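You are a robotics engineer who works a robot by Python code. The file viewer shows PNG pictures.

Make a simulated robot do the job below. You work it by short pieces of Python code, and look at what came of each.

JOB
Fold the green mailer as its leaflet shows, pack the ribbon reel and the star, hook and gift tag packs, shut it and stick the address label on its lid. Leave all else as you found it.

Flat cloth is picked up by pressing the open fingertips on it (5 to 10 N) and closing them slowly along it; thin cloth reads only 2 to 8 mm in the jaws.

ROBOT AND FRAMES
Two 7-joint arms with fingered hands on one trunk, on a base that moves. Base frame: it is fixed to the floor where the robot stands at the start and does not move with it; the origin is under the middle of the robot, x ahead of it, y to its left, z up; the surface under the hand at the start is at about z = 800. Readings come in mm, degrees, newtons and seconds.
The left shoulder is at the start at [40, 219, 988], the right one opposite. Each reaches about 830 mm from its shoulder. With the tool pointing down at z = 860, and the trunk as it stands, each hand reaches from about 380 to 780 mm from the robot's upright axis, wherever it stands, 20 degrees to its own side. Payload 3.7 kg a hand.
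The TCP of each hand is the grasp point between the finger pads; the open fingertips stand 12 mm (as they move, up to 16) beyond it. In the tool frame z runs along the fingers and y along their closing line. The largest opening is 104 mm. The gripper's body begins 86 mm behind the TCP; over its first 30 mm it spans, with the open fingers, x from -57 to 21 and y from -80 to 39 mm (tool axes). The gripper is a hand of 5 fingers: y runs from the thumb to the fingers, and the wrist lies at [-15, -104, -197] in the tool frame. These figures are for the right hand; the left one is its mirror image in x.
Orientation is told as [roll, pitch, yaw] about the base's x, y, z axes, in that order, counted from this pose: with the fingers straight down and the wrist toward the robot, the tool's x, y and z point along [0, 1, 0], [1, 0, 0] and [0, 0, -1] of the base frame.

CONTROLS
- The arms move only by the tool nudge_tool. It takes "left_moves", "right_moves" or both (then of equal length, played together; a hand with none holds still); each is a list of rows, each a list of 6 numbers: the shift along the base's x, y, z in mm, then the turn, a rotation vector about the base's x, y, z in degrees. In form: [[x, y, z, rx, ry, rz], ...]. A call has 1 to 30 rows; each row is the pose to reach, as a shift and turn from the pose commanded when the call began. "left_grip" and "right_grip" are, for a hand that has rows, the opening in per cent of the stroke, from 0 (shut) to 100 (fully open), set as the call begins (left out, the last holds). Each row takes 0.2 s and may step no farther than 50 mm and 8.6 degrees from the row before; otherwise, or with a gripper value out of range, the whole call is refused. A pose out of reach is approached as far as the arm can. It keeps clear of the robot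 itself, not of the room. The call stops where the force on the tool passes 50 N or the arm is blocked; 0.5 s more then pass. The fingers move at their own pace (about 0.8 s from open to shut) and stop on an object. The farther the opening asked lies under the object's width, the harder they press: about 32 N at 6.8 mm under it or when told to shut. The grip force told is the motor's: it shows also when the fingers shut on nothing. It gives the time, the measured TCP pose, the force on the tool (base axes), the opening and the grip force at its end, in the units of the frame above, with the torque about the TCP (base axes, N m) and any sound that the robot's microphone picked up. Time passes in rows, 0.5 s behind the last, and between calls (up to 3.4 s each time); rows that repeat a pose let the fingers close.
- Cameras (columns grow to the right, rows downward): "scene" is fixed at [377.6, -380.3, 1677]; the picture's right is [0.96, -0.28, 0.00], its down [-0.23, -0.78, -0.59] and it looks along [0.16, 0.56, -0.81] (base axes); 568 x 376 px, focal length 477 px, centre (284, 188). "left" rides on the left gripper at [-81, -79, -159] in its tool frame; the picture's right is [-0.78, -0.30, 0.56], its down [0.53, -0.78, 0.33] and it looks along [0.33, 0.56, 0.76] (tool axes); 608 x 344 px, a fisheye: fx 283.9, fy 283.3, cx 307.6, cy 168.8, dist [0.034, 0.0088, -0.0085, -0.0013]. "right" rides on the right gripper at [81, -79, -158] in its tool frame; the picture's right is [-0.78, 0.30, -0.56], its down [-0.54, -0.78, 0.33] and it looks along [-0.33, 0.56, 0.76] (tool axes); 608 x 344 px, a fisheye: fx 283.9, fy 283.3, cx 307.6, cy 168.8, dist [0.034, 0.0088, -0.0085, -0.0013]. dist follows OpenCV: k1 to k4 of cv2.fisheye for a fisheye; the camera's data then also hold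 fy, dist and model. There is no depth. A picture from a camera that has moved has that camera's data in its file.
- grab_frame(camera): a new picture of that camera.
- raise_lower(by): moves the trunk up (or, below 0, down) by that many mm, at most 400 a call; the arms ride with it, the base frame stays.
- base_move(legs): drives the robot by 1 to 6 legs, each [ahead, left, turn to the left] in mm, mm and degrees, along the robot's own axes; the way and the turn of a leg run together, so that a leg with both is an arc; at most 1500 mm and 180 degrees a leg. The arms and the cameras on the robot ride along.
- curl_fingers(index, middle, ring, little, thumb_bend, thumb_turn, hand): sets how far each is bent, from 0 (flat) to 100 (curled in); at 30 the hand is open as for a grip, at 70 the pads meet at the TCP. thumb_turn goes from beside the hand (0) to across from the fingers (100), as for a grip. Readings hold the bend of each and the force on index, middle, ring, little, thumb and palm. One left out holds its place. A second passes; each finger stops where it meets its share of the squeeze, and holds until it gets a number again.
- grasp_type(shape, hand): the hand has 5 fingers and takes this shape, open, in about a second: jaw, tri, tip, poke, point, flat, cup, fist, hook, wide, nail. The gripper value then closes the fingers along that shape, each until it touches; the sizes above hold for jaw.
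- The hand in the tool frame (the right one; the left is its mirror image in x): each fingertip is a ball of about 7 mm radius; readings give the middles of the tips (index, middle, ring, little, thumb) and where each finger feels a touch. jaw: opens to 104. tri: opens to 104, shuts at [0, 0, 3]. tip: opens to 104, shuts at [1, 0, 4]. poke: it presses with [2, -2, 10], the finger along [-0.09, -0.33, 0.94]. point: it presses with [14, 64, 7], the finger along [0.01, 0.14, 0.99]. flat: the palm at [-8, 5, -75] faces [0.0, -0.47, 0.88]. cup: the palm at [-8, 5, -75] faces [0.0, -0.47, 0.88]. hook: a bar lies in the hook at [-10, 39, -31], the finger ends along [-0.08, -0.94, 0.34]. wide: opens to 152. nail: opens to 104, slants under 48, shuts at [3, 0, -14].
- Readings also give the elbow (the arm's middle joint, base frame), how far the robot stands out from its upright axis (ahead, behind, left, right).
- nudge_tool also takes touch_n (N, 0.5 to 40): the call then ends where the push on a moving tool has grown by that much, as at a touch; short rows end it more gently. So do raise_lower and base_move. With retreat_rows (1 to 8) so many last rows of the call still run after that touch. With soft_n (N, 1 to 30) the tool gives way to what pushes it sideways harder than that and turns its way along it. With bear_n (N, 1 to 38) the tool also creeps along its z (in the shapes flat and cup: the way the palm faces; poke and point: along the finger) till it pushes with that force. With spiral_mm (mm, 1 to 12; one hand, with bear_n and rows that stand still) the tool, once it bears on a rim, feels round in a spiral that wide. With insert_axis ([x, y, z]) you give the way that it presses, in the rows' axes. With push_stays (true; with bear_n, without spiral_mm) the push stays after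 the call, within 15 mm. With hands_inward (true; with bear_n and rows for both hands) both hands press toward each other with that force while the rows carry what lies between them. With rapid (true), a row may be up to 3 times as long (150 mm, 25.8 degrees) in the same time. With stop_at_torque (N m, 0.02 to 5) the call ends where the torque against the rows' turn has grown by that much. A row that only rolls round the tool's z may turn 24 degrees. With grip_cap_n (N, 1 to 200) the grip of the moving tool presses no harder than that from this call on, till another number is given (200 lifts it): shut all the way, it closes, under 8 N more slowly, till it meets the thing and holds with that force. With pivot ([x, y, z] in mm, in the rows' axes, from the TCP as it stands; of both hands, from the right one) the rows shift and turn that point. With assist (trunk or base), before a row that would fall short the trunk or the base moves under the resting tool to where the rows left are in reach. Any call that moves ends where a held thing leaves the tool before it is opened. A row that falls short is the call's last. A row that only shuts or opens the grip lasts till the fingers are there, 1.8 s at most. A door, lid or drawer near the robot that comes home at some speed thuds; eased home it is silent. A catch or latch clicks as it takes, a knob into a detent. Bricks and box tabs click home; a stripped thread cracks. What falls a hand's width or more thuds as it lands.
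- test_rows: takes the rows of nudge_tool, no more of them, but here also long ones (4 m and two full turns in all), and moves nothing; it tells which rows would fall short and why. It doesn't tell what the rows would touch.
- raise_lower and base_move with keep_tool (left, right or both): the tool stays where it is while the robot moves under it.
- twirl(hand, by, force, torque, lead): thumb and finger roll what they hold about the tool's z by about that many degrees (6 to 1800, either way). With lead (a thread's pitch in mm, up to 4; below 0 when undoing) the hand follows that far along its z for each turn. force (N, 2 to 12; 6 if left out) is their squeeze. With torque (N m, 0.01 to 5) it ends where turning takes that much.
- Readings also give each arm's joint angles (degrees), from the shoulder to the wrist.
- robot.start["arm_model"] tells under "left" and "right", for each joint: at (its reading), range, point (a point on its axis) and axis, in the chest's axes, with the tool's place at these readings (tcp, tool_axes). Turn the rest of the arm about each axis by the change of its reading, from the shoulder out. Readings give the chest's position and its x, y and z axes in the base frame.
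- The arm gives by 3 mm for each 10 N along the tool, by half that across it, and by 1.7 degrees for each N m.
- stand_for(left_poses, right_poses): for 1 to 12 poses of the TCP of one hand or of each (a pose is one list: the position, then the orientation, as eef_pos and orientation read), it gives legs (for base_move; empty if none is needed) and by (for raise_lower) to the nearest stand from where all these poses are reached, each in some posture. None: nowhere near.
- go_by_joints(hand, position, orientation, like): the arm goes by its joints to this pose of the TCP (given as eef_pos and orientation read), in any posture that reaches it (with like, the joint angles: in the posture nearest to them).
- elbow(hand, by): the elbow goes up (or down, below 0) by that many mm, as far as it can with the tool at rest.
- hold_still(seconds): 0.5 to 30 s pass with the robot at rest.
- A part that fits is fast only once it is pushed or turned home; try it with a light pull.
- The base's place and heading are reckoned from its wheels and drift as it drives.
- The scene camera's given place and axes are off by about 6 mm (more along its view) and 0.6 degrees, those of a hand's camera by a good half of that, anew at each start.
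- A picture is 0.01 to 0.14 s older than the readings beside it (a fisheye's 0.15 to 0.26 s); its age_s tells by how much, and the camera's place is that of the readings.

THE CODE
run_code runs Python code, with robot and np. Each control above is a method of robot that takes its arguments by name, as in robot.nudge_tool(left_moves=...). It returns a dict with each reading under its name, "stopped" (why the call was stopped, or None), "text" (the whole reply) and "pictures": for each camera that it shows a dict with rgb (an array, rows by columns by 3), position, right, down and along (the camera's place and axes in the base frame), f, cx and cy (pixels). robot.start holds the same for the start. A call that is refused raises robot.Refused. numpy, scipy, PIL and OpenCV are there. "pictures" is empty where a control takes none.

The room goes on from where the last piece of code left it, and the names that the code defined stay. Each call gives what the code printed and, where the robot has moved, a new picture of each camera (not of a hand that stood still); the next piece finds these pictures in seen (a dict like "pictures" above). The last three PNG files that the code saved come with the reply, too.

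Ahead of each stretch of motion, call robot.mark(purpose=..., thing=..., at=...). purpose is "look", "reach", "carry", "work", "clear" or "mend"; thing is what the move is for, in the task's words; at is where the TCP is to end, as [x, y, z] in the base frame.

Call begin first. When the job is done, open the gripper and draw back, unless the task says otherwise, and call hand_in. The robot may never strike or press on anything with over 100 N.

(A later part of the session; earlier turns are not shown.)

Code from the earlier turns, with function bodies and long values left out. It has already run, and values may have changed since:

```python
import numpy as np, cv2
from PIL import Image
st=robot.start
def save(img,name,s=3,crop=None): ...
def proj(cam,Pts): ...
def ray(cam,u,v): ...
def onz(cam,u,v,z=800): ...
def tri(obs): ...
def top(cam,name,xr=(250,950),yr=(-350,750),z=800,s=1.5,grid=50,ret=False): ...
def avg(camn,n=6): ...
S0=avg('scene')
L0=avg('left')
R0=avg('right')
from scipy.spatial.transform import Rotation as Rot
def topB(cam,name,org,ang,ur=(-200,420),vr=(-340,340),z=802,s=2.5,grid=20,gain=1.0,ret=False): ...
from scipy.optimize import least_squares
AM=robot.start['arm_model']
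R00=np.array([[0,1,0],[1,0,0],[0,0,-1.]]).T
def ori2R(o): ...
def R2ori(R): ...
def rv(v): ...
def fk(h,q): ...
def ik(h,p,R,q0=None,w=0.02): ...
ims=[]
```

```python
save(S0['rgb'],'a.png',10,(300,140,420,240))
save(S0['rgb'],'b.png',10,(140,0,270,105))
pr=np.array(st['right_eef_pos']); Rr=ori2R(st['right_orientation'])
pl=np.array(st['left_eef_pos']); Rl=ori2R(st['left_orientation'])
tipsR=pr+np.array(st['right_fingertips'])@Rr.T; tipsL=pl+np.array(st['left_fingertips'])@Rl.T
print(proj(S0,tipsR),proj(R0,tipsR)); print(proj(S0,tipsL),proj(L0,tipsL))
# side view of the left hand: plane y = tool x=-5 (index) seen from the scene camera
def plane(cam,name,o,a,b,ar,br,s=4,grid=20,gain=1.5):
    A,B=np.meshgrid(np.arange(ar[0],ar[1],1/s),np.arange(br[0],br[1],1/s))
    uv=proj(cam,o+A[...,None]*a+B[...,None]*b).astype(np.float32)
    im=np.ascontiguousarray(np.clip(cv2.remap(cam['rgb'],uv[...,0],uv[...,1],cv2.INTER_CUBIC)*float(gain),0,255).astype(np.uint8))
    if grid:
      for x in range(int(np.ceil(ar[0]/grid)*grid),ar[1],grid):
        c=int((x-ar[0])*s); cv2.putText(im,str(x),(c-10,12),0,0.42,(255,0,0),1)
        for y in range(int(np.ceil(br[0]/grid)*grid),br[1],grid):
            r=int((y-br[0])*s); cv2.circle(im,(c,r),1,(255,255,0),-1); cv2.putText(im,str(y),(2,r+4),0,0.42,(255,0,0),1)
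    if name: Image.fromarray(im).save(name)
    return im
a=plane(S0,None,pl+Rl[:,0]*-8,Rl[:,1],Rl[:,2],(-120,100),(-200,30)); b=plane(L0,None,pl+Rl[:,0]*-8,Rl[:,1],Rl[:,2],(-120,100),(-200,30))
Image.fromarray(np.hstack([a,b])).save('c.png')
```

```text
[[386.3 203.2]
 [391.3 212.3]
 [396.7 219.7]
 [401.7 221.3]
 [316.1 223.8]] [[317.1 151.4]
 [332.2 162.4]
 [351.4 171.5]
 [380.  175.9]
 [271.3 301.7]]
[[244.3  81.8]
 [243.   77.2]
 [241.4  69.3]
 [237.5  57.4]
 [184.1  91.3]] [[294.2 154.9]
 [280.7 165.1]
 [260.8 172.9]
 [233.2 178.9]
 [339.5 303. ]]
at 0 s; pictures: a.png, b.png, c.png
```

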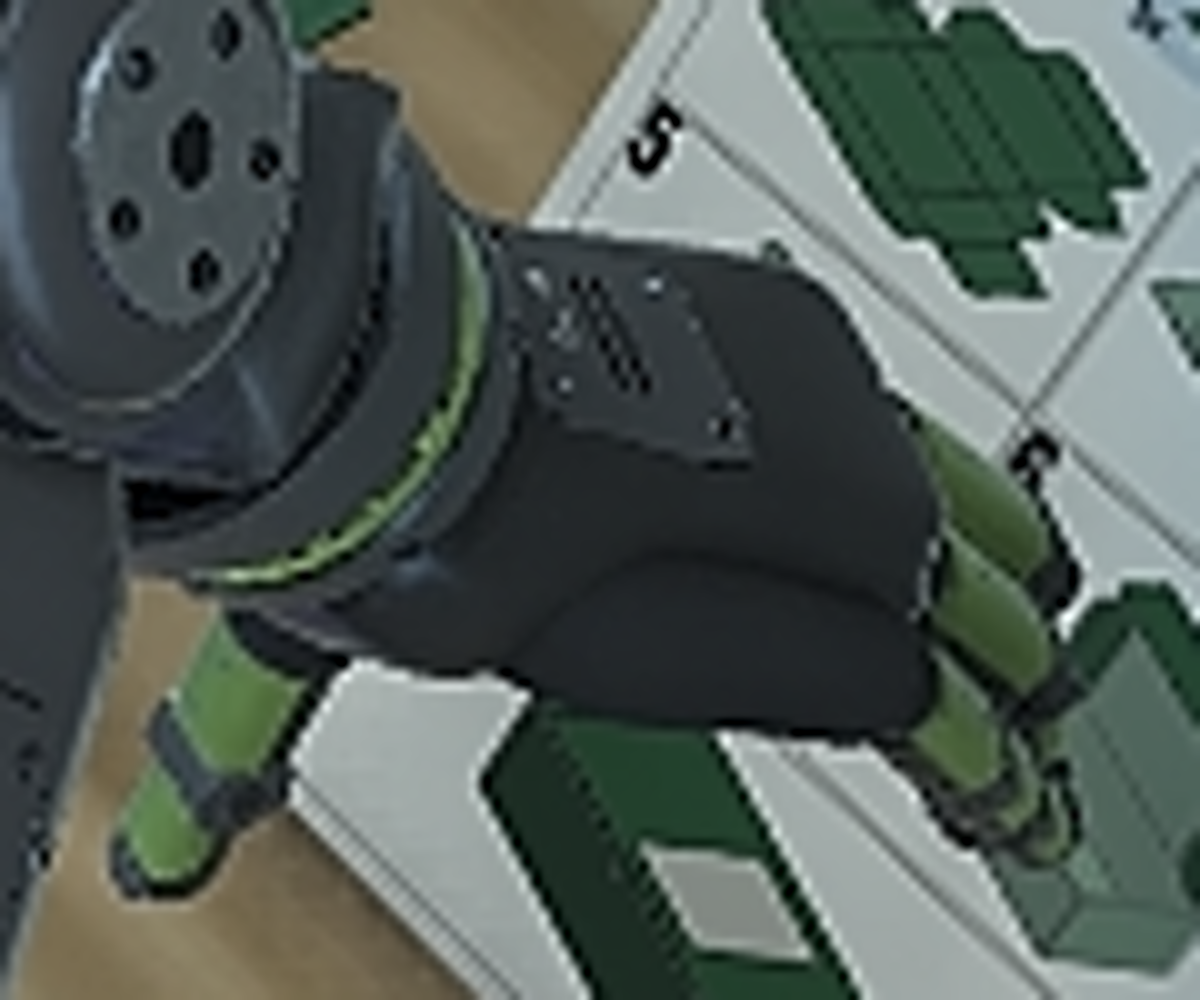

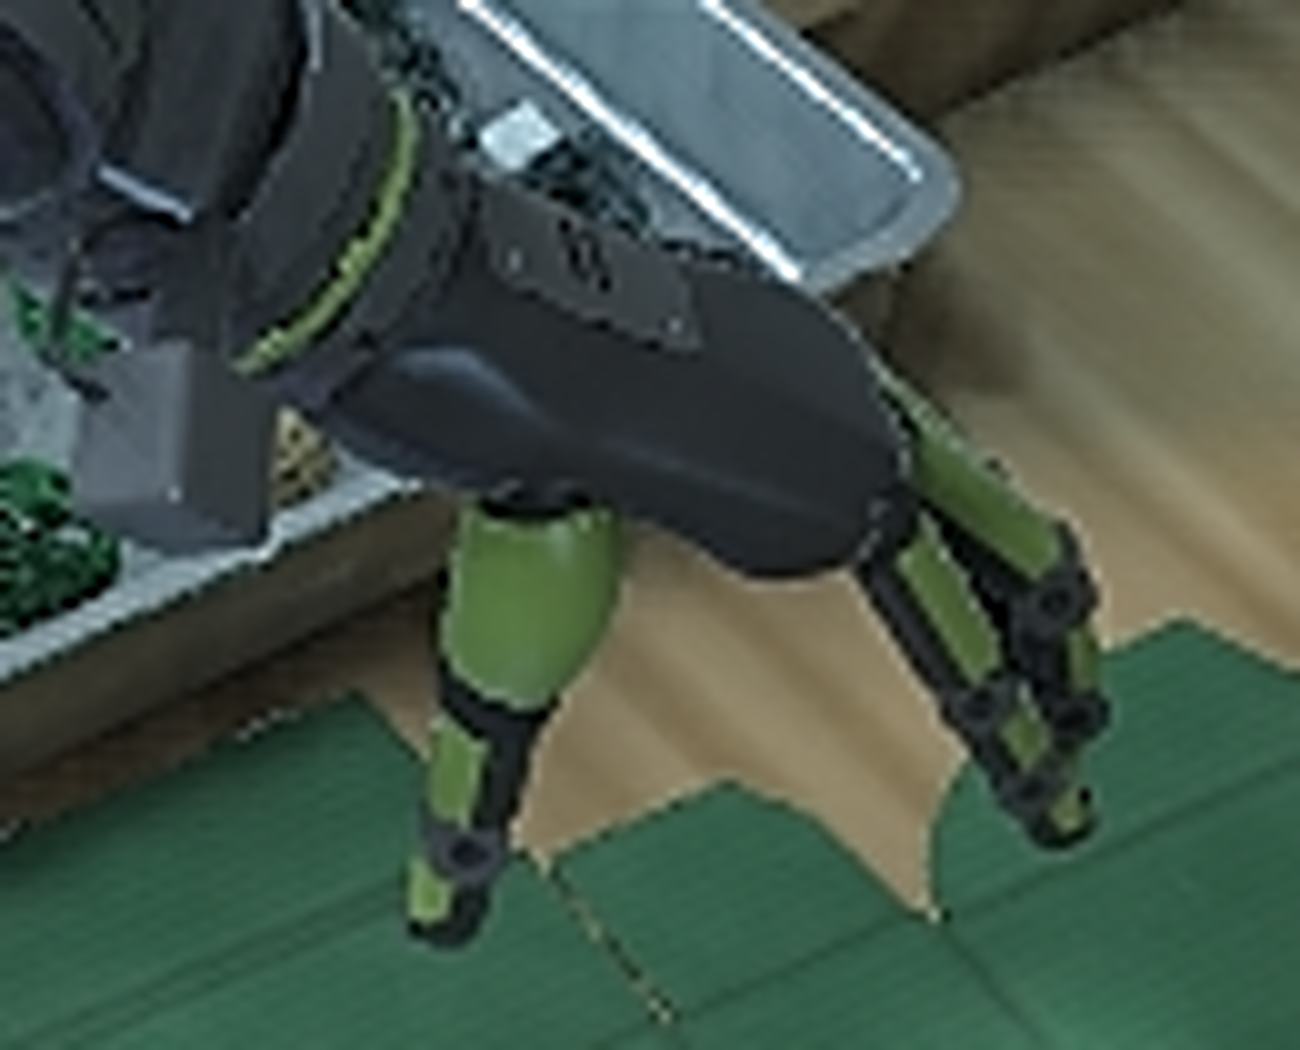

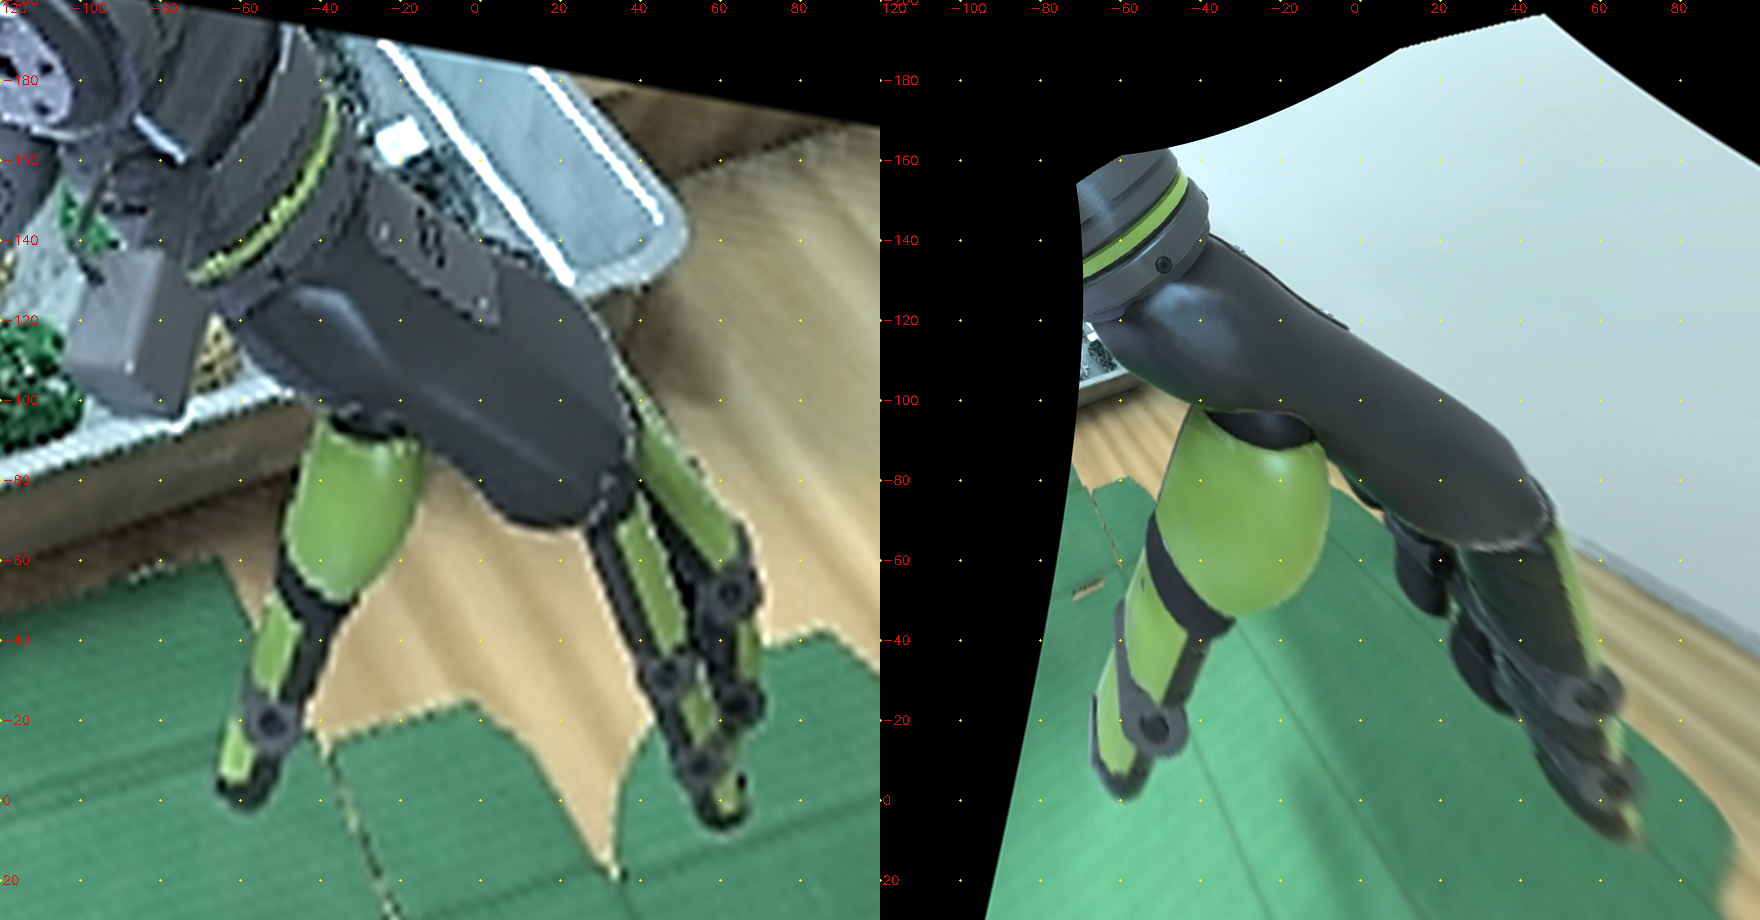

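```python
def brief(r,hs=('left','right')):
    print('t',r.get('t'),'stopped:',r['stopped'],'| base',r.get('robot x, y, heading'),'chest z',r['chest position'][2] if 'chest position' in r else None)
    for h in hs:
        if h+'_eef_pos' in r: print(h,r[h+'_eef_pos'],r[h+'_orientation'],'F',r[h+'_ft_force'],'w',r[h+'_gripper_width'],'ff',r[h+'_finger forces'],'q',np.round(r[h+'_joint angles']))
    for k in r:
        if k not in robot.start and k not in('pictures',): print('  >>',k,r[k])
robot.mark(purpose='reach',thing='green mailer',at=[513,421,1067])
r=robot.base_move(legs=[[1,235,22]]); last=r
print(r['text'])
```

```text
t: 2.5
left_eef_pos: [248.7, 697.4, 1049.1]
left_orientation: [-0.2, 0.0, 21.8]
left_ft_force: [-0.2, 0.5, -0.2]
left_ft_torque: [0.02, 0.0, 0.02]
left_gripper_width: 103.7
left_gripper_force: 0.1
left_shape: jaw
left_bend: [30.0, 30.0, 30.0, 30.0, 30.0, 97.0]
left_finger forces: [0.0, 0.0, 0.1, 0.2, 0.0, 0.0]
left_fingertips: [[-5.3, 58.0, 2.6], [10.2, 59.1, 4.4], [27.5, 60.3, -1.1], [43.1, 57.4, -18.8], [-0.1, -58.6, 2.1]]
left_joint angles: [92.4, 56.0, -37.4, 101.9, 75.0, -115.3, 33.8]
left_elbow: [-9.1, 753.3, 1012.2]
right_eef_pos: [516.9, 415.3, 1067.5]
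right_orientation: [-0.1, 0.1, 21.7]
right_ft_force: [-0.8, 0.0, 0.3]
right_ft_torque: [0.0, 0.0, 0.02]
right_gripper_width: 103.8
right_gripper_force: 0.1
right_shape: jaw
right_bend: [30.0, 30.0, 30.0, 30.0, 30.0, 97.0]
right_finger forces: [0.0, 0.0, 0.1, 0.1, 0.0, 0.1]
right_fingertips: [[6.1, 57.5, 2.8], [-10.7, 58.9, 4.5], [-27.8, 59.1, -0.3], [-42.5, 56.5, -19.5], [0.3, -59.2, 1.5]]
right_joint angles: [117.0, 10.2, -79.9, 59.8, -102.7, 92.2, -131.6]
right_elbow: [350.0, 106.2, 1137.1]
trunk travel left (down, up): [-225.0, 246.0]
robot x, y, heading: [-44.1, 225.2, 21.8]
stands out: [665.0, 427.0, 555.0, 327.0]
chest position: [-40.1, 229.3, 987.6]
chest axes: [[0.9288, 0.3706, -0.0017], [-0.3706, 0.9288, -0.0014], [0.0011, 0.0019, 1.0]]
at 2 s; pictures: scene, right, left
```

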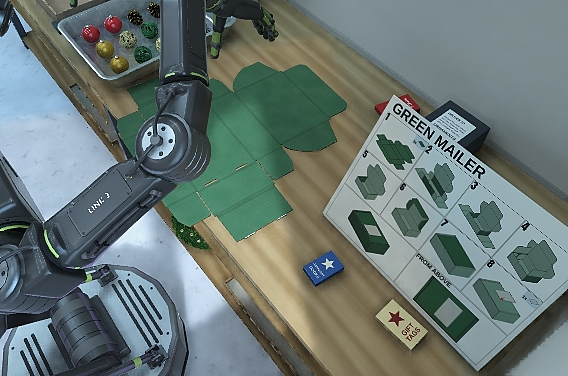

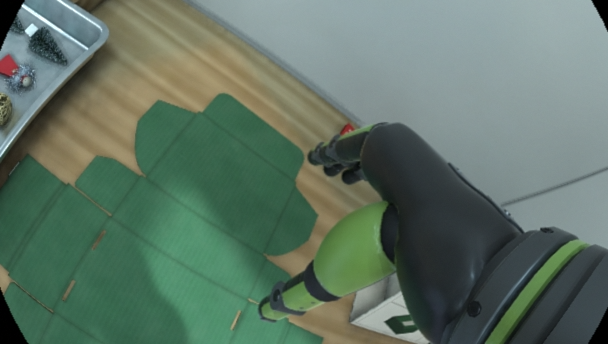

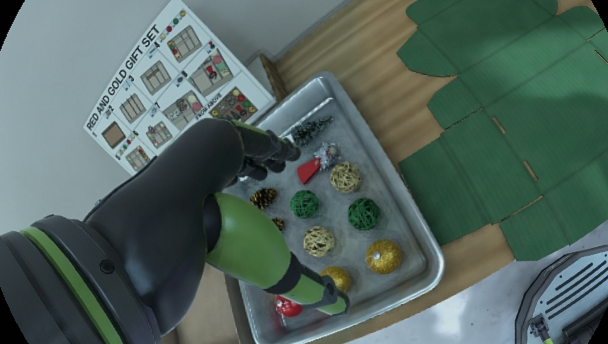

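```python
S1=avg('scene'); L1=avg('left'); R1=avg('right'); st1=last
save(L1['rgb'],'a.png',3)
topB(R1,'b.png',(401,411),18.2,gain=1.3,s=2.2)
topB(S1,'c.png',(401,411),18.2,gain=1.3,s=2.2)
```

```text
at 2 s; pictures: a.png, b.png, c.png
```

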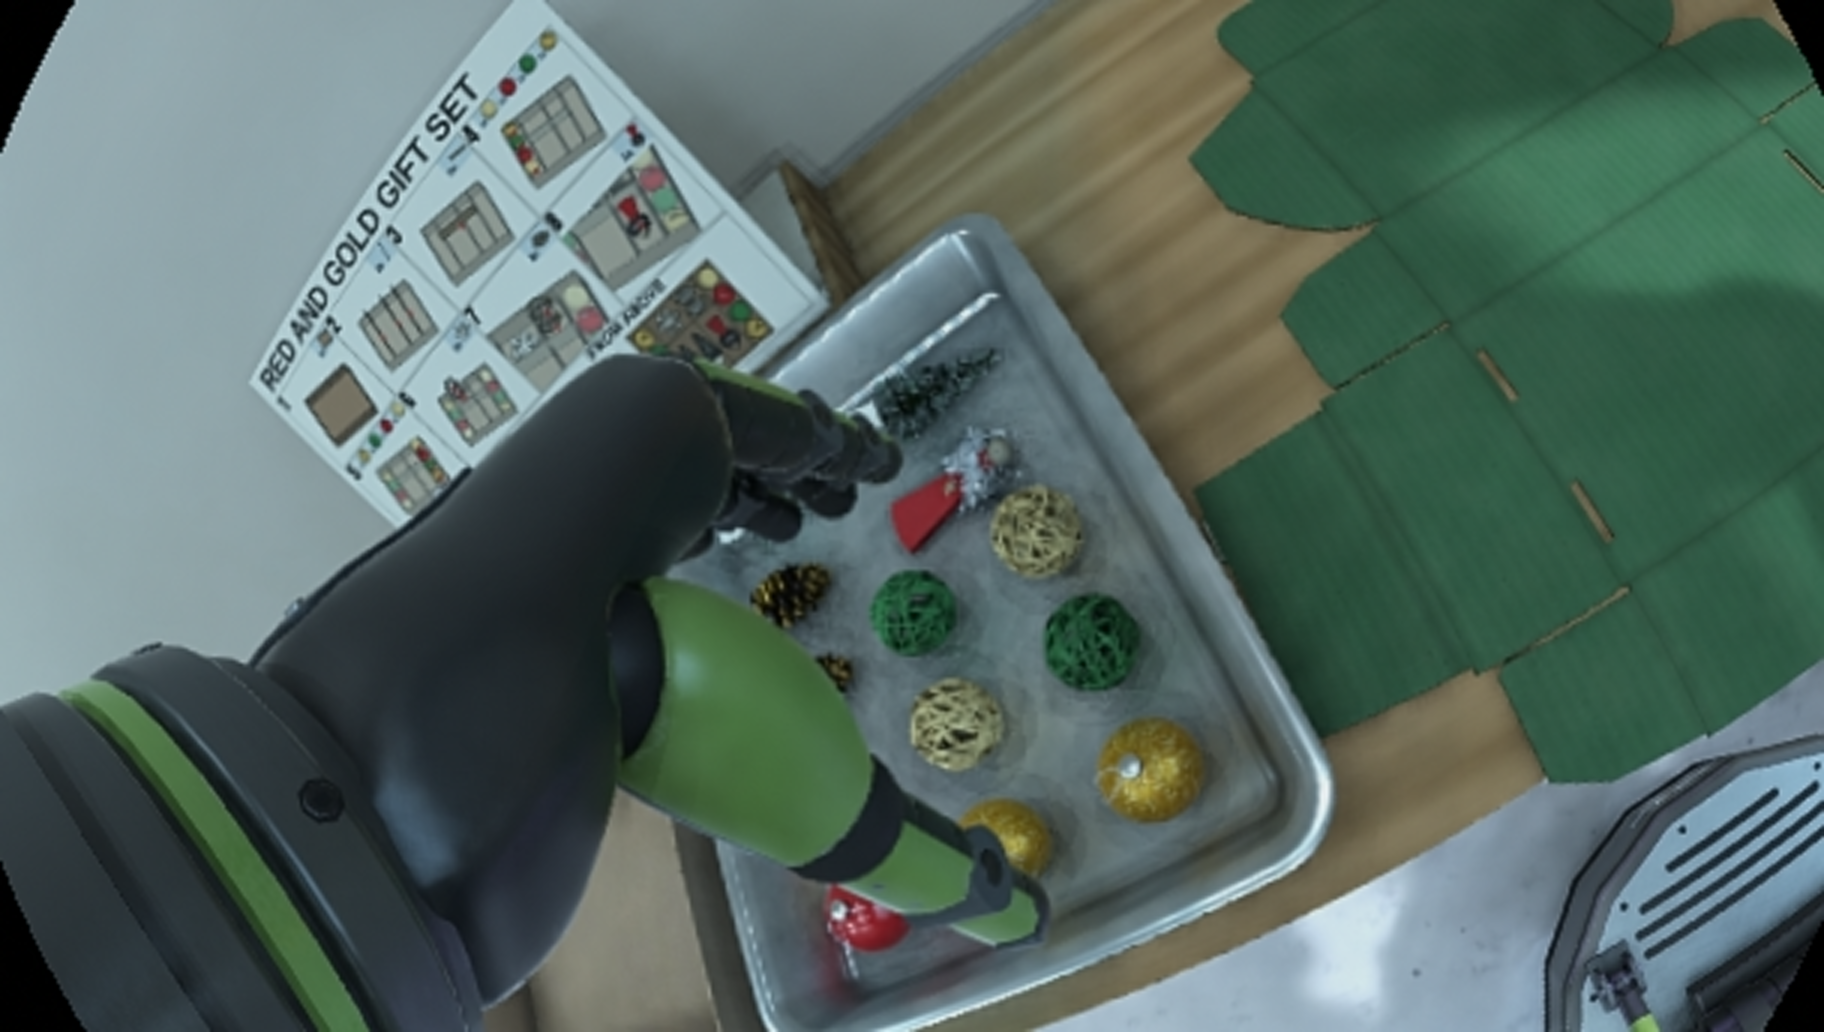

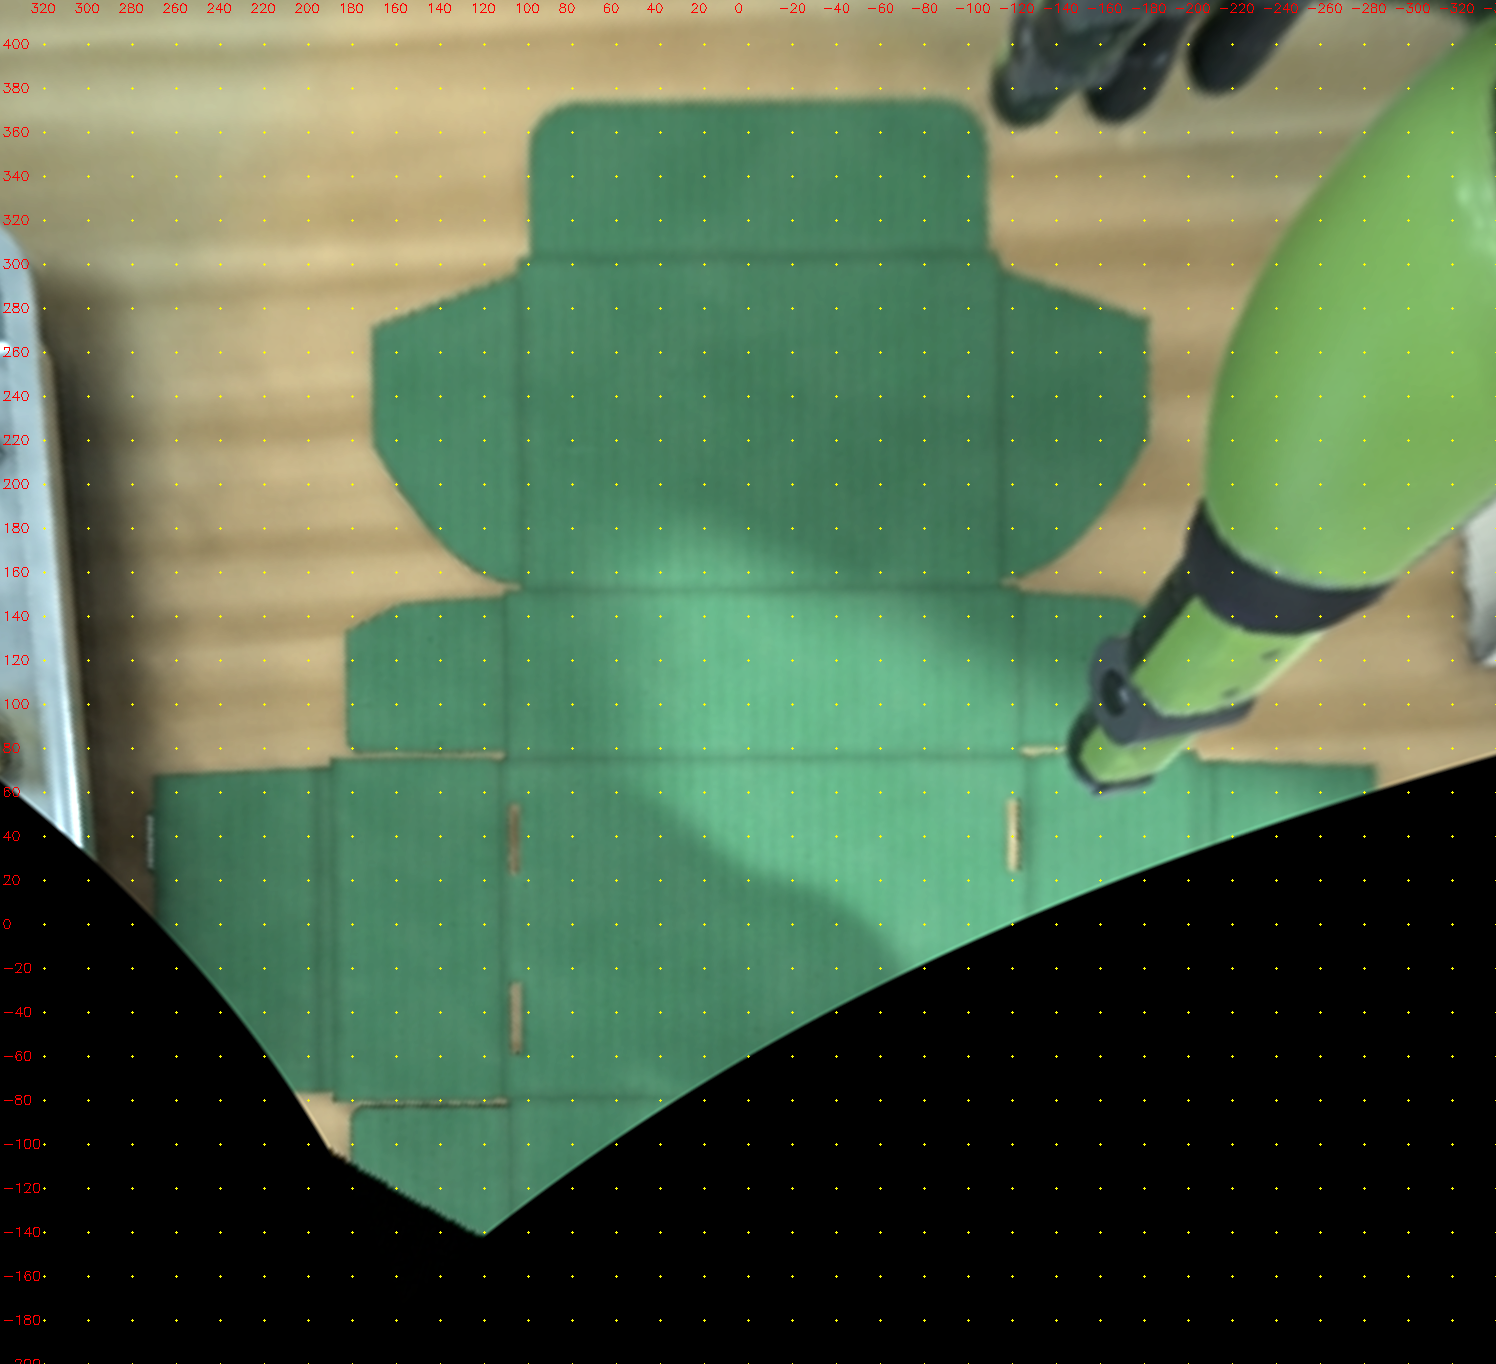

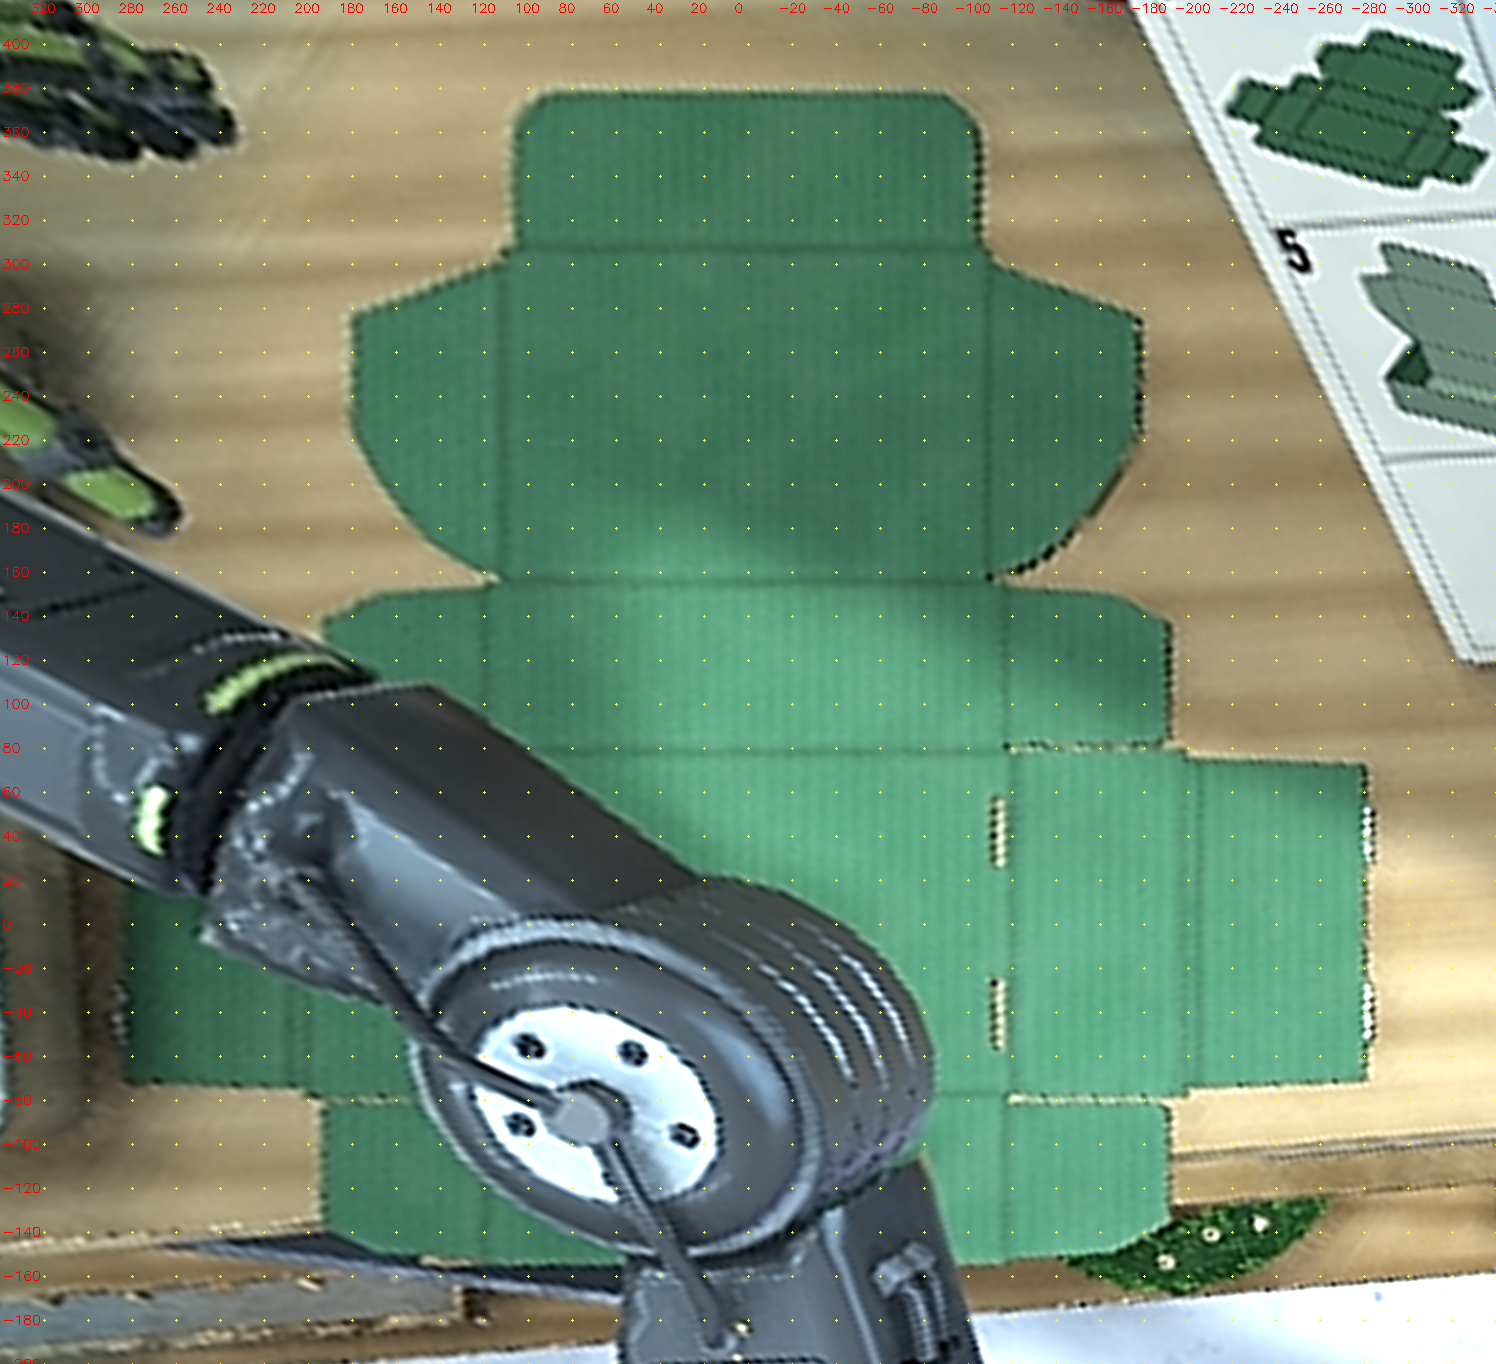

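```python
from scipy.ndimage import map_coordinates
D0=dict(a=78,b=120.5,hf=77,hb=78,ew=119,el=192.5,ll=152,lw=110,wl=179,tl=71,tw=105,so=200,ss=208.5,si=283)
def panels(D):
    a,b=D['a'],D['b']; f=a+D['hf']; k=a+D['hb']; l=k+D['ll']; t=l+D['tl']; ew,el,lw,wl,tw=D['ew'],D['el'],D['lw'],D['wl'],D['tw']
    Pn={}
    # name: (parent, hinge point (u,v), outward dir, polygon, edge kinds)  o outline, c crease, n none
    Pn['base']=(None,None,None,[(-a,-b),(-a,b),(a,b),(a,-b)],'cccc')
    Pn['front']=('base',(-a,0),(-1,0),[(-a,-ew),(-f,-ew),(-f,-12),(-f,12),(-f,ew),(-a,ew)],'conocn')
    Pn['back']=('base',(a,0),(1,0),[(a,-ew),(k,-ew),(k,ew),(a,ew)],'cccn')
    Pn['lid']=('back',(k,0),(1,0),[(k,-lw),(l,-lw),(l,lw),(k,lw)],'cccn')
    Pn['tuck']=('lid',(l,0),(1,0),[(l,-tw),(t-20,-tw),(t-6,-tw+6),(t,-tw+20),(t,tw-20),(t-6,tw-6),(t-20,tw),(l,tw)],'onnonnon')
    for s,n in((1,'L'),(-1,'R')):
        Pn['ef'+n]=('front',(0,s*ew),(0,s),[(-a-3,s*ew),(-a-3,s*el),(-f+18,s*el),(-f+4,s*(el-24)),(-f+2,s*ew)],'nonnn')
        Pn['eb'+n]=('back',(0,s*ew),(0,s),[(a+3,s*ew),(a+3,s*el),(k-18,s*el),(k-4,s*(el-24)),(k-2,s*ew)],'nonnn')
        Pn['w'+n]=('lid',(0,s*lw),(0,s),[(k+2,s*lw),(k+5,s*(lw+12)),(k+14,s*(lw+27)),(k+29,s*(lw+43)),(k+49,s*(lw+59)),(k+67,s*wl),(l-30,s*wl),(l-7,s*lw)],'nnnnnonn')
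        Pn['so'+n]=('base',(0,s*b),(0,s),[(-a,s*b),(-a,s*D['so']),(a,s*D['so']),(a,s*b)],'ncnn')
        Pn['ss'+n]=('so'+n,(0,s*D['so']),(0,s),[(-a+3,s*D['so']),(-a+3,s*D['ss']),(a-3,s*D['ss']),(a-3,s*D['so'])],'ncnn')
        Pn['si'+n]=('ss'+n,(0,s*D['ss']),(0,s),[(-a+3.5,s*D['ss']),(-a+6,s*D['si']),(-20,s*D['si']),(20,s*D['si']),(a-6,s*D['si']),(a-3.5,s*D['ss'])],'ononon')
    return Pn
def frames(Pn,ang,pose):
    # pose x,y,z,yaw (,pitch,roll)
    R=rv([0,0,pose[3]])
    if len(pose)>4: R=R@rv([pose[5],pose[4],0])
    T={'base':(R,np.array(pose[:3],float))}
    for n,(par,hp,od,poly,ek) in Pn.items():
        if par is None: continue
        ax=np.cross([od[0],od[1],0],[0,0,1.]); Rh=rv(ax*ang.get(n,0)); p=np.array([hp[0],hp[1],0.])
        R,t=T[par]; T[n]=(R@Rh,t+R@(p-Rh@p))
    return T
def P3(T,n,uv):
    uv=np.atleast_2d(np.asarray(uv,float))
    if uv.shape[1]==2: uv=np.c_[uv,np.zeros(len(uv))]
    return uv@T[n][0].T+T[n][1]
CAL={'scene':np.zeros(6),'left':np.zeros(6),'right':np.zeros(6)}
def corr(cam,c):
    M=np.array([cam['right'],cam['down'],cam['along']]).T
    u,_,vt=np.linalg.svd(M); M=u@vt
    M2=M@rv(c[3:]); o=dict(cam); o['position']=cam['position']+M@c[:3]; o['right'],o['down'],o['along']=M2.T
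    return o
def samples(Pn,T,step=8):
    out=[]
    for n,(par,hp,od,poly,ek) in Pn.items():
        poly=np.array(poly,float); cen=poly.mean(0)
        for i,kk in enumerate(ek):
            if kk=='n': continue
            out.append((n,i,kk))
    return out
TS=np.linspace(0.12,0.88,9)
def edgepts(Pn,T,n,i):
    poly=np.array(Pn[n][3],float); p,q=poly[i],poly[(i+1)%len(poly)]; d=(q-p)/np.linalg.norm(q-p); nn=np.array([d[1],-d[0]])
    if nn@(poly.mean(0)-p)>0: nn=-nn
    X=p+TS[:,None]*(q-p); return P3(T,n,X),P3(T,n,X+d),P3(T,n,X+nn)
def measure(cam,Pn,T,rng=5):
    im=cam['rgb'].astype(float); gr=(im[...,1]-im[...,0])/(im.sum(2)+1); lum=im[...,1]; obs=[]
    isg=((gr>0.13)&(im[...,2]>im[...,0]*1.1)).astype(float)
    for n,i,kk in samples(Pn,T):
        A,B,C=[proj(cam,x) for x in edgepts(Pn,T,n,i)]
        for j in range(len(TS)):
            if not(8<A[j,0]<im.shape[1]-8 and 8<A[j,1]<im.shape[0]-8): continue
            d=B[j]-A[j]; d/=np.linalg.norm(d); nn=np.array([d[1],-d[0]])
            if nn@(C[j]-A[j])<0: nn=-nn
            ss=np.arange(-rng-2,rng+2.01,0.25); G=A[j]+ss[:,None,None]*nn+np.arange(-2,2.1)[None,:,None]*d
            sm=lambda I: map_coordinates(I,[G[...,1],G[...,0]],order=1).mean(1)
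            g=sm(isg)
            if kk=='o':
                if g[:4].mean()<0.9 or g[-4:].mean()>0.1: continue
                pr_=sm(im[...,1]-im[...,0]); hi,lo=pr_[:6].mean(),pr_[-6:].mean()
                if hi-lo<30: continue
                k=np.argmax(pr_<(hi+lo)/2); s=ss[k-1]+0.25*(pr_[k-1]-(hi+lo)/2)/(pr_[k-1]-pr_[k])
            else:
                if g.mean()<0.99: continue
                pr_=sm(lum); c2=(pr_[:-16]+pr_[16:])/2-pr_[8:-8]; k=np.argmax(c2)
                if c2[k]<4 or k==0 or k==len(c2)-1: continue
                w=np.maximum(c2-c2[k]*0.6,0)*(abs(np.arange(len(c2))-k)<6); s=(ss[8:-8]*w).sum()/w.sum()
            obs.append((n,i,j,A[j]+s*nn,nn))
    return obs
views=[('scene',S0,0),('scene',S1,0),('left',L0,0),('right',R0,0),('left',L1,1),('right',R1,1)]
keys=list(D0)
def unpack(x):
    D=dict(zip(keys,x[:len(keys)])); k=len(keys)
    return D,[np.r_[x[k:k+2],x[k+6],x[k+2]],np.r_[x[k+3:k+5],x[k+6],x[k+5]]],{'scene':x[k+7:k+13],'left':x[k+13:k+19],'right':x[k+19:k+25]}
x0=np.r_[[D0[k] for k in keys],401,411,18.2,401,408,18.2,802,np.zeros(18)]; x=x0.copy()
sig=np.r_[np.full(len(keys),2.),20,20,5,20,20,5,8,[5,5,8,.5,.5,.5],[2.5]*3,[.3]*3,[2.5]*3,[.3]*3]
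for it,rng in enumerate([7,5,3,2.5]):
    D,poses,cal=unpack(x); Pn=panels(D)
    OB=[measure(corr(c,cal[n]),Pn,frames(Pn,{},poses[e]),rng) for n,c,e in views]
    def res(x):
        D,poses,cal=unpack(x); Pn=panels(D); out=[(x-x0)/sig]
        for (n,c,e),ob in zip(views,OB):
            T=frames(Pn,{},poses[e]); cc=corr(c,cal[n]); cache={}
            for o in ob:
                if o[:2] not in cache: cache[o[:2]]=proj(cc,edgepts(Pn,T,o[0],o[1])[0])
            out.append([ (cache[o[:2]][o[2]]-o[3])@o[4]/0.6 for o in ob])
        return np.concatenate(out)
    s=least_squares(res,x,loss='soft_l1'); x=s.x; print([len(o) for o in OB],np.median(abs(s.fun))*0.6)
D,poses,cal=unpack(x); np.set_printoptions(precision=2); print({k:round(v,1) for k,v in D.items()},poses,cal)
```

```text
[183, 196, 134, 75, 135, 157] 0.12948079873176163
[188, 202, 139, 87, 130, 162] 0.12240964617891334
[192, 207, 139, 87, 135, 164] 0.11142023127566052
[194, 208, 139, 87, 135, 165] 0.11031789871107194
{'a': np.float64(78.2), 'b': np.float64(121.3), 'hf': np.float64(77.1), 'hb': np.float64(77.4), 'ew': np.float64(118.3), 'el': np.float64(192.1), 'll': np.float64(152.8), 'lw': np.float64(110.4), 'wl': np.float64(178.6), 'tl': np.float64(71.7), 'tw': np.float64(105.7), 'so': np.float64(206.6), 'ss': np.float64(206.6), 'si': np.float64(281.6)} [array([398.78, 411.65, 798.59,  18.52]), array([403.  , 406.62, 798.59,  18.51])] {'scene': array([-1.39,  0.87, -2.39, -0.07,  0.03, -0.3 ]), 'left': array([ 1.95,  2.62,  1.17, -0.29,  0.05,  0.12]), 'right': array([ 2.5 , -4.45, -1.07, -0.13, -0.3 ,  0.2 ])}
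at 2 s; pictures: none, as the robot has not moved
```

```python
from scipy.interpolate import PchipInterpolator
from scipy.spatial.transform import RotationSpline, Slerp
np.set_printoptions(precision=1)
D={k:float(v) for k,v in D.items()}; D['so']=199.5; D['ss']=208.0
PN=panels(D); CAL=cal; DRIFT=np.r_[poses[1][:2]-poses[0][:2],0]
BOX=poses[1].copy(); ANG={}
def C(name,pic=None):
    c=corr(pic if pic is not None else robot.grab_frame(camera=name)['pictures'][name],CAL[name])
    if name=='scene': c['position']=c['position']+DRIFT
    return c
def CA(name,n=3): return C(name,avg(name,n))
def W(p): return np.asarray(p,float)@rv([0,0,BOX[3]]).T+BOX[:3]
def Bx(p): return (np.asarray(p,float)-BOX[:3])@rv([0,0,BOX[3]])
def RB(o): return rv([0,0,BOX[3]])@(ori2R(o) if np.ndim(o)==1 else o)
def oB(R): return R2ori(rv([0,0,-BOX[3]])@R)
def cur(h): return np.array(last[h+'_eef_pos'],float),ori2R(last[h+'_orientation'])
def tips(h):
    p,R=cur(h); return Bx(p+np.array(last[h+'_fingertips'])@R.T)
def mkrows(h,wps,tp=(0,0,0),v=40,w=7.5,n=None,ease=True,start=None):
    p0,R0=cur(h) if start is None else start; tp=np.array(tp,float)
    Ps=[p0+R0@tp]; Rs=[R0]
    for p,o in wps:
        Rs.append(Rs[-1] if o is None else RB(o)); Ps.append(W(p))
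    Ps=np.array(Ps); RR=Rot.from_matrix(np.array(Rs))
    dd=np.maximum(np.linalg.norm(np.diff(Ps,axis=0),axis=1)/v,np.degrees((RR[1:]*RR[:-1].inv()).magnitude())/w); dd=np.maximum(dd,1e-3)
    t=np.r_[0,np.cumsum(dd)]; tt=np.linspace(0,t[-1],600)
    Pp=Bx(Ps); Pf=W(PchipInterpolator(t,Pp)(tt)); Rf=Slerp(t,RR)(tt); Tf=Pf-Rf.apply(tp)
    ds=np.maximum(np.maximum(np.linalg.norm(np.diff(Tf,axis=0),axis=1)/max(v,min(48,v*1.6)),np.linalg.norm(np.diff(Pf,axis=0),axis=1)/v),np.degrees((Rf[1:]*Rf[:-1].inv()).magnitude())/w)
    s=np.r_[0,np.cumsum(np.maximum(ds,1e-9))]; S=s[-1]
    if n is None: n=max(1,int(np.ceil(S+(1 if ease and S>2 else 0))))
    wt=np.ones(n)
    if ease and n>=3 and S>2: wt[0]=wt[-1]=0.5
    sk=np.cumsum(wt)/wt.sum()*S; tk=np.interp(sk,s,tt)
    Rk=Slerp(t,RR)(np.minimum(tk,t[-1])); Tk=W(PchipInterpolator(t,Pp)(tk))-Rk.apply(tp)
    return np.c_[Tk-p0,(Rk*Rot.from_matrix(R0).inv()).as_rotvec(degrees=True)]
def status(r,hs=('left','right')):
    print('t',r.get('t'),'stopped:',r['stopped'],'| chest z',r['chest position'][2],'base',r['robot x, y, heading'])
    for h in hs:
        p,R=cur(h); print(' ',h,'tcpB',Bx(p),'oB',oB(R),'FB',np.array(r[h+'_ft_force'])@rv([0,0,BOX[3]]),'w',r[h+'_gripper_width'],'ff',r[h+'_finger forces'],'q',np.round(r[h+'_joint angles']).astype(int),'elb',np.round(Bx(r[h+'_elbow'])))
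    for k in r:
        if k not in robot.start: print('  >>',k,r[k])
def do(r,hs=('left','right')):
    global last
    last={**{k:v for k,v in last.items() if k in robot.start},**r}; status(last,hs); return r
def go(h,wps,tp=(0,0,0),v=40,w=7.5,grip=None,hold=0,ease=True,**kw):
    rows=mkrows(h,wps,tp,v,w,ease=ease)
    if hold: rows=np.vstack([rows]+[rows[-1:]]*hold)
    assert len(rows)<=30,len(rows)
    a={h+'_moves':rows.round(2).tolist()}
    if grip is not None: a[h+'_grip']=grip
    return do(robot.nudge_tool(**a,**kw),(h,))
def go2(wl,wr,tpl=(0,0,0),tpr=(0,0,0),v=40,w=7.5,gl=None,gr=None,hold=0,**kw):
    n=max(len(mkrows('left',wl,tpl,v,w)),len(mkrows('right',wr,tpr,v,w)))
    a={}
    for h,wp,tp,g in(('left',wl,tpl,gl),('right',wr,tpr,gr)):
        rows=mkrows(h,wp,tp,v,w,n=n); rows=np.vstack([rows]+[rows[-1:]]*hold); a[h+'_moves']=rows.round(2).tolist()
        if g is not None: a[h+'_grip']=g
    return do(robot.nudge_tool(**a,**kw))
def test(h,wps,tp=(0,0,0),v=48,w=8.4,start=None):
    rows=mkrows(h,wps,tp,v,w,ease=False)
    if len(rows)>30: rows=mkrows(h,wps,tp,v,w,n=30,ease=False)
    print(robot.test_rows(**{h+'_moves':rows.round(2).tolist()})['text'])
def tcpof(p,o,tp=(0,0,0)): return (W(p)-RB(o)@np.array(tp,float)).round(0).tolist()
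def overlay(cam,name,s=3,crop=None,ang=None,pose=None,gain=1.2,pts=None,draw=True):
    T=frames(PN,ANG if ang is None else ang,BOX if pose is None else pose)
    im=np.clip(cam['rgb']*float(gain),0,255).astype(np.uint8); x0,y0=(0,0) if crop is None else crop[:2]
    if crop: im=im[crop[1]:crop[3],crop[0]:crop[2]]
    im=cv2.resize(im,None,fx=s,fy=s,interpolation=cv2.INTER_CUBIC); ov=im.copy()
    f=lambda X:(proj(cam,X)-[x0,y0]+0.5)*s-0.5
    if draw:
      for n,v in PN.items():
        poly=np.array(v[3],float); q=np.concatenate([np.linspace(poly[i],poly[(i+1)%len(poly)],8) for i in range(len(poly))])
        uv=f(P3(T,n,q))
        for a,b in zip(uv[:-1],uv[1:]):
            if min(a.min(),b.min())>-5000: cv2.line(ov,tuple(np.round(a).astype(int)),tuple(np.round(b).astype(int)),(255,60,200),1,cv2.LINE_AA)
    im=cv2.addWeighted(ov,0.7,im,0.3,0)
    if pts is not None:
        for a in f(np.atleast_2d(pts)): cv2.circle(im,tuple(np.round(a).astype(int)),3,(255,255,0),-1)
    if name: Image.fromarray(im).save(name)
    return im
robot.mark(purpose='reach',thing='green mailer',at=tcpof([-5,35,12],[0,0,-80]))
do(robot.raise_lower(by=130,keep_tool='both'))
test('left',[([-20,120,130],[0,0,-55]),([-5,35,30],[0,0,-80])])
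def chest(): return np.array(last['chest position']),np.array(last['chest axes']).T
def ikB(h,p,o,tp=(0,0,0),q0=None):
    c,A=chest(); R=RB(o); P_=W(p)-R@np.array(tp,float)
    q,e=ik(h,A.T@(P_-c),A.T@R,last[h+'_joint angles'] if q0 is None else q0); pts=fk(h,q)[2]
    return q,round(e,1),Bx(c+A@pts[3]),Bx(c+A@pts[5])
print(ikB('right',[-175,-60,-25],[0,12,18],(0,106,-33),[50,45,-70,125,0,-50,30]))
print(ikB('right',[-55,-50,55],[0,12,18],(0,106,-33),[50,45,-70,125,0,-50,30]))
print(ikB('right',[165,-140,7],[0,-25,85],(0,-8,3),[60,25,-60,70,60,-60,-30]))
```

```text
t 5.1 stopped: None | chest z 1116.7 base [-44.1, 225.1, 21.7]
  left tcpB [-54.1 325.  250. ] oB [-0.2  0.2  3.2] FB [-0.7  0.2 -0.1] w 103.7 ff [0.0, 0.0, 0.0, 0.0, 0.0, 0.0] q [ 68  69 -37 118  73 -95  39] elb [-348.  489.  284.]
  right tcpB [110.9 -28.1 268.6] oB [-0.1  0.1  3.2] FB [ 0.  -0.5  0.4] w 103.8 ff [0.0, 0.0, 0.0, 0.0, 0.0, 0.0] q [ 105   18  -85   79 -110   84 -118] elb [-126. -307.  403.]
every row is in reach
left fingertips at the last pose, as now bent (base frame): [[410.0, 384.0, 827.0], [426.0, 391.0, 826.0], [441.0, 398.0, 830.0], [453.0, 408.0, 849.0], [360.0, 489.0, 828.0]]
(array([  19.9,   28.1,  -73.7,  144. ,    6.9, -113.2,   64.4]), np.float64(18.5), array([-315.8, -371.2,   49.1]), array([-319.6, -105.6,  173.6]))
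(array([  48. ,   31.8,  -63.2,  138.4,   40.3, -108.4,   67.8]), np.float64(0.0), array([-205.5, -384.5,  138.5]), array([-213.7, -117.3,  259.4]))
(array([  70.4,   11.1,  -28. ,    7.9,   93.3,  -82.2, -101. ]), np.float64(5.2), array([-123.6, -279.8,  230.2]), array([ 156.9, -311.3,  149.9]))
at 5 s; pictures: scene
```

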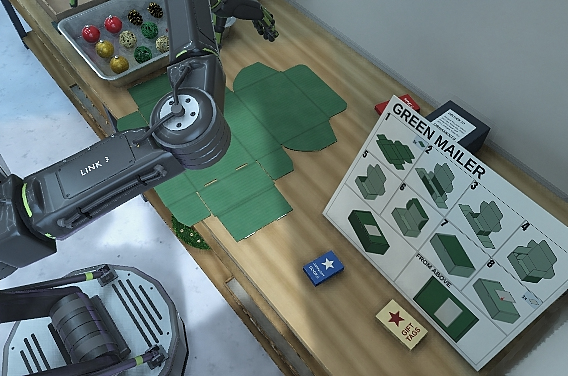

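```python
for o in ([0,20,35],[0,30,25],[0,10,50],[0,20,50],[20,15,45],[0,0,70]):
    print(o,ikB('right',[-168,-70,-25],o,(10,106,-33),[50,45,-70,125,0,-70,30]))
for o in ([0,-20,20],[0,-20,40],[0,-10,20]):
    print('thumb',o,ikB('right',[-168,-90,-25],o,(0,-8,3),[50,45,-70,125,0,-70,30]))
for o in ([0,-20,70],[0,-20,60],[0,-10,70],[0,-20,80]):
    print('back',o,ikB('right',[165,-135,7],o,(0,-8,3),[60,25,-60,70,60,-60,-30]))
```

```text
[0, 20, 35] (array([ 44.7,  47.3, -78.2, 144. ,  42.4, -91.9,  57. ]), np.float64(13.0), array([-250.4, -455. ,  158.4]), array([-251.5, -164.2,  197.7]))
[0, 30, 25] (array([  39. ,   36.5,  -66.9,  143.4,   48.9, -110.7,   66.8]), np.float64(0.0), array([-243.9, -408.8,  117.1]), array([-248.3, -134.9,  222.5]))
[0, 10, 50] (array([ 43.4,  63.1, -83.3, 144. ,  34.4, -64.2,  38.1]), np.float64(6.3), array([-299.1, -511.7,  202.8]), array([-255. , -223.4,  170.7]))
[0, 20, 50] (array([ 44.1,  54.9, -74.6, 144. ,  46.4, -82.7,  36.9]), np.float64(1.0), array([-271.6, -485. ,  180.1]), array([-238.5, -194.1,  201. ]))
[20, 15, 45] (array([ 38.4,  66.1, -73.7, 140. ,  55.7, -56.9,  38.9]), np.float64(0.0), array([-315.8, -521.1,  207.6]), array([-228.8, -243.3,  170.3]))
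[0, 0, 70] (array([ 43.8,  71. , -83.9, 133.6,  51.8, -37. ,   0.8]), np.float64(0.0), array([-324.4, -532.9,  232. ]), array([-216.6, -276.2,  139.3]))
thumb [0, -20, 20] (array([ 16.7,  44.2, -73.8, 142.2, -23.9, -77.1,  67. ]), np.float64(0.0), array([-340.8, -447.7,   89.7]), array([-312.5, -158.5,  130.2]))
thumb [0, -20, 40] (array([ 22.2,  55.9, -72.4, 141.1,  -8.9, -51.9,  57.8]), np.float64(0.0), array([-334. , -492. ,  141.8]), array([-280.3, -203.7,  130.2]))
thumb [0, -10, 20] (array([ 22.7,  41.1, -70.2, 142.2,  -6.2, -85. ,  62.3]), np.float64(0.0), array([-313. , -432.9,   89.2]), array([-284.9, -148.4,  155.4]))
back [0, -20, 70] (array([ 55.6,  21.5, -35.1,  47.3,  91.8, -65.7, -69. ]), np.float64(0.0), array([-165.2, -335.7,  162.9]), array([ 124.6, -289.6,  162.3]))
back [0, -20, 60] (array([ 51.1,  26. , -38.3,  59.7,  87.3, -55.1, -53.7]), np.float64(0.0), array([-183.9, -359.1,  148.6]), array([  98.4, -280.2,  162.3]))
back [0, -10, 70] (array([ 60.6,  20.4, -42.4,  46.2,  85.7, -67.5, -61.4]), np.float64(0.0), array([-151.4, -327.3,  183.3]), array([ 134.7, -262. ,  187.6]))
back [0, -20, 80] (array([ 63.5,  15.4, -33. ,  27.9,  92.9, -76.5, -85.2]), np.float64(0.1), array([-139.4, -302.2,  196. ]), array([ 152. , -294.2,  162.3]))
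at 5 s; pictures: none, as the robot has not moved
```

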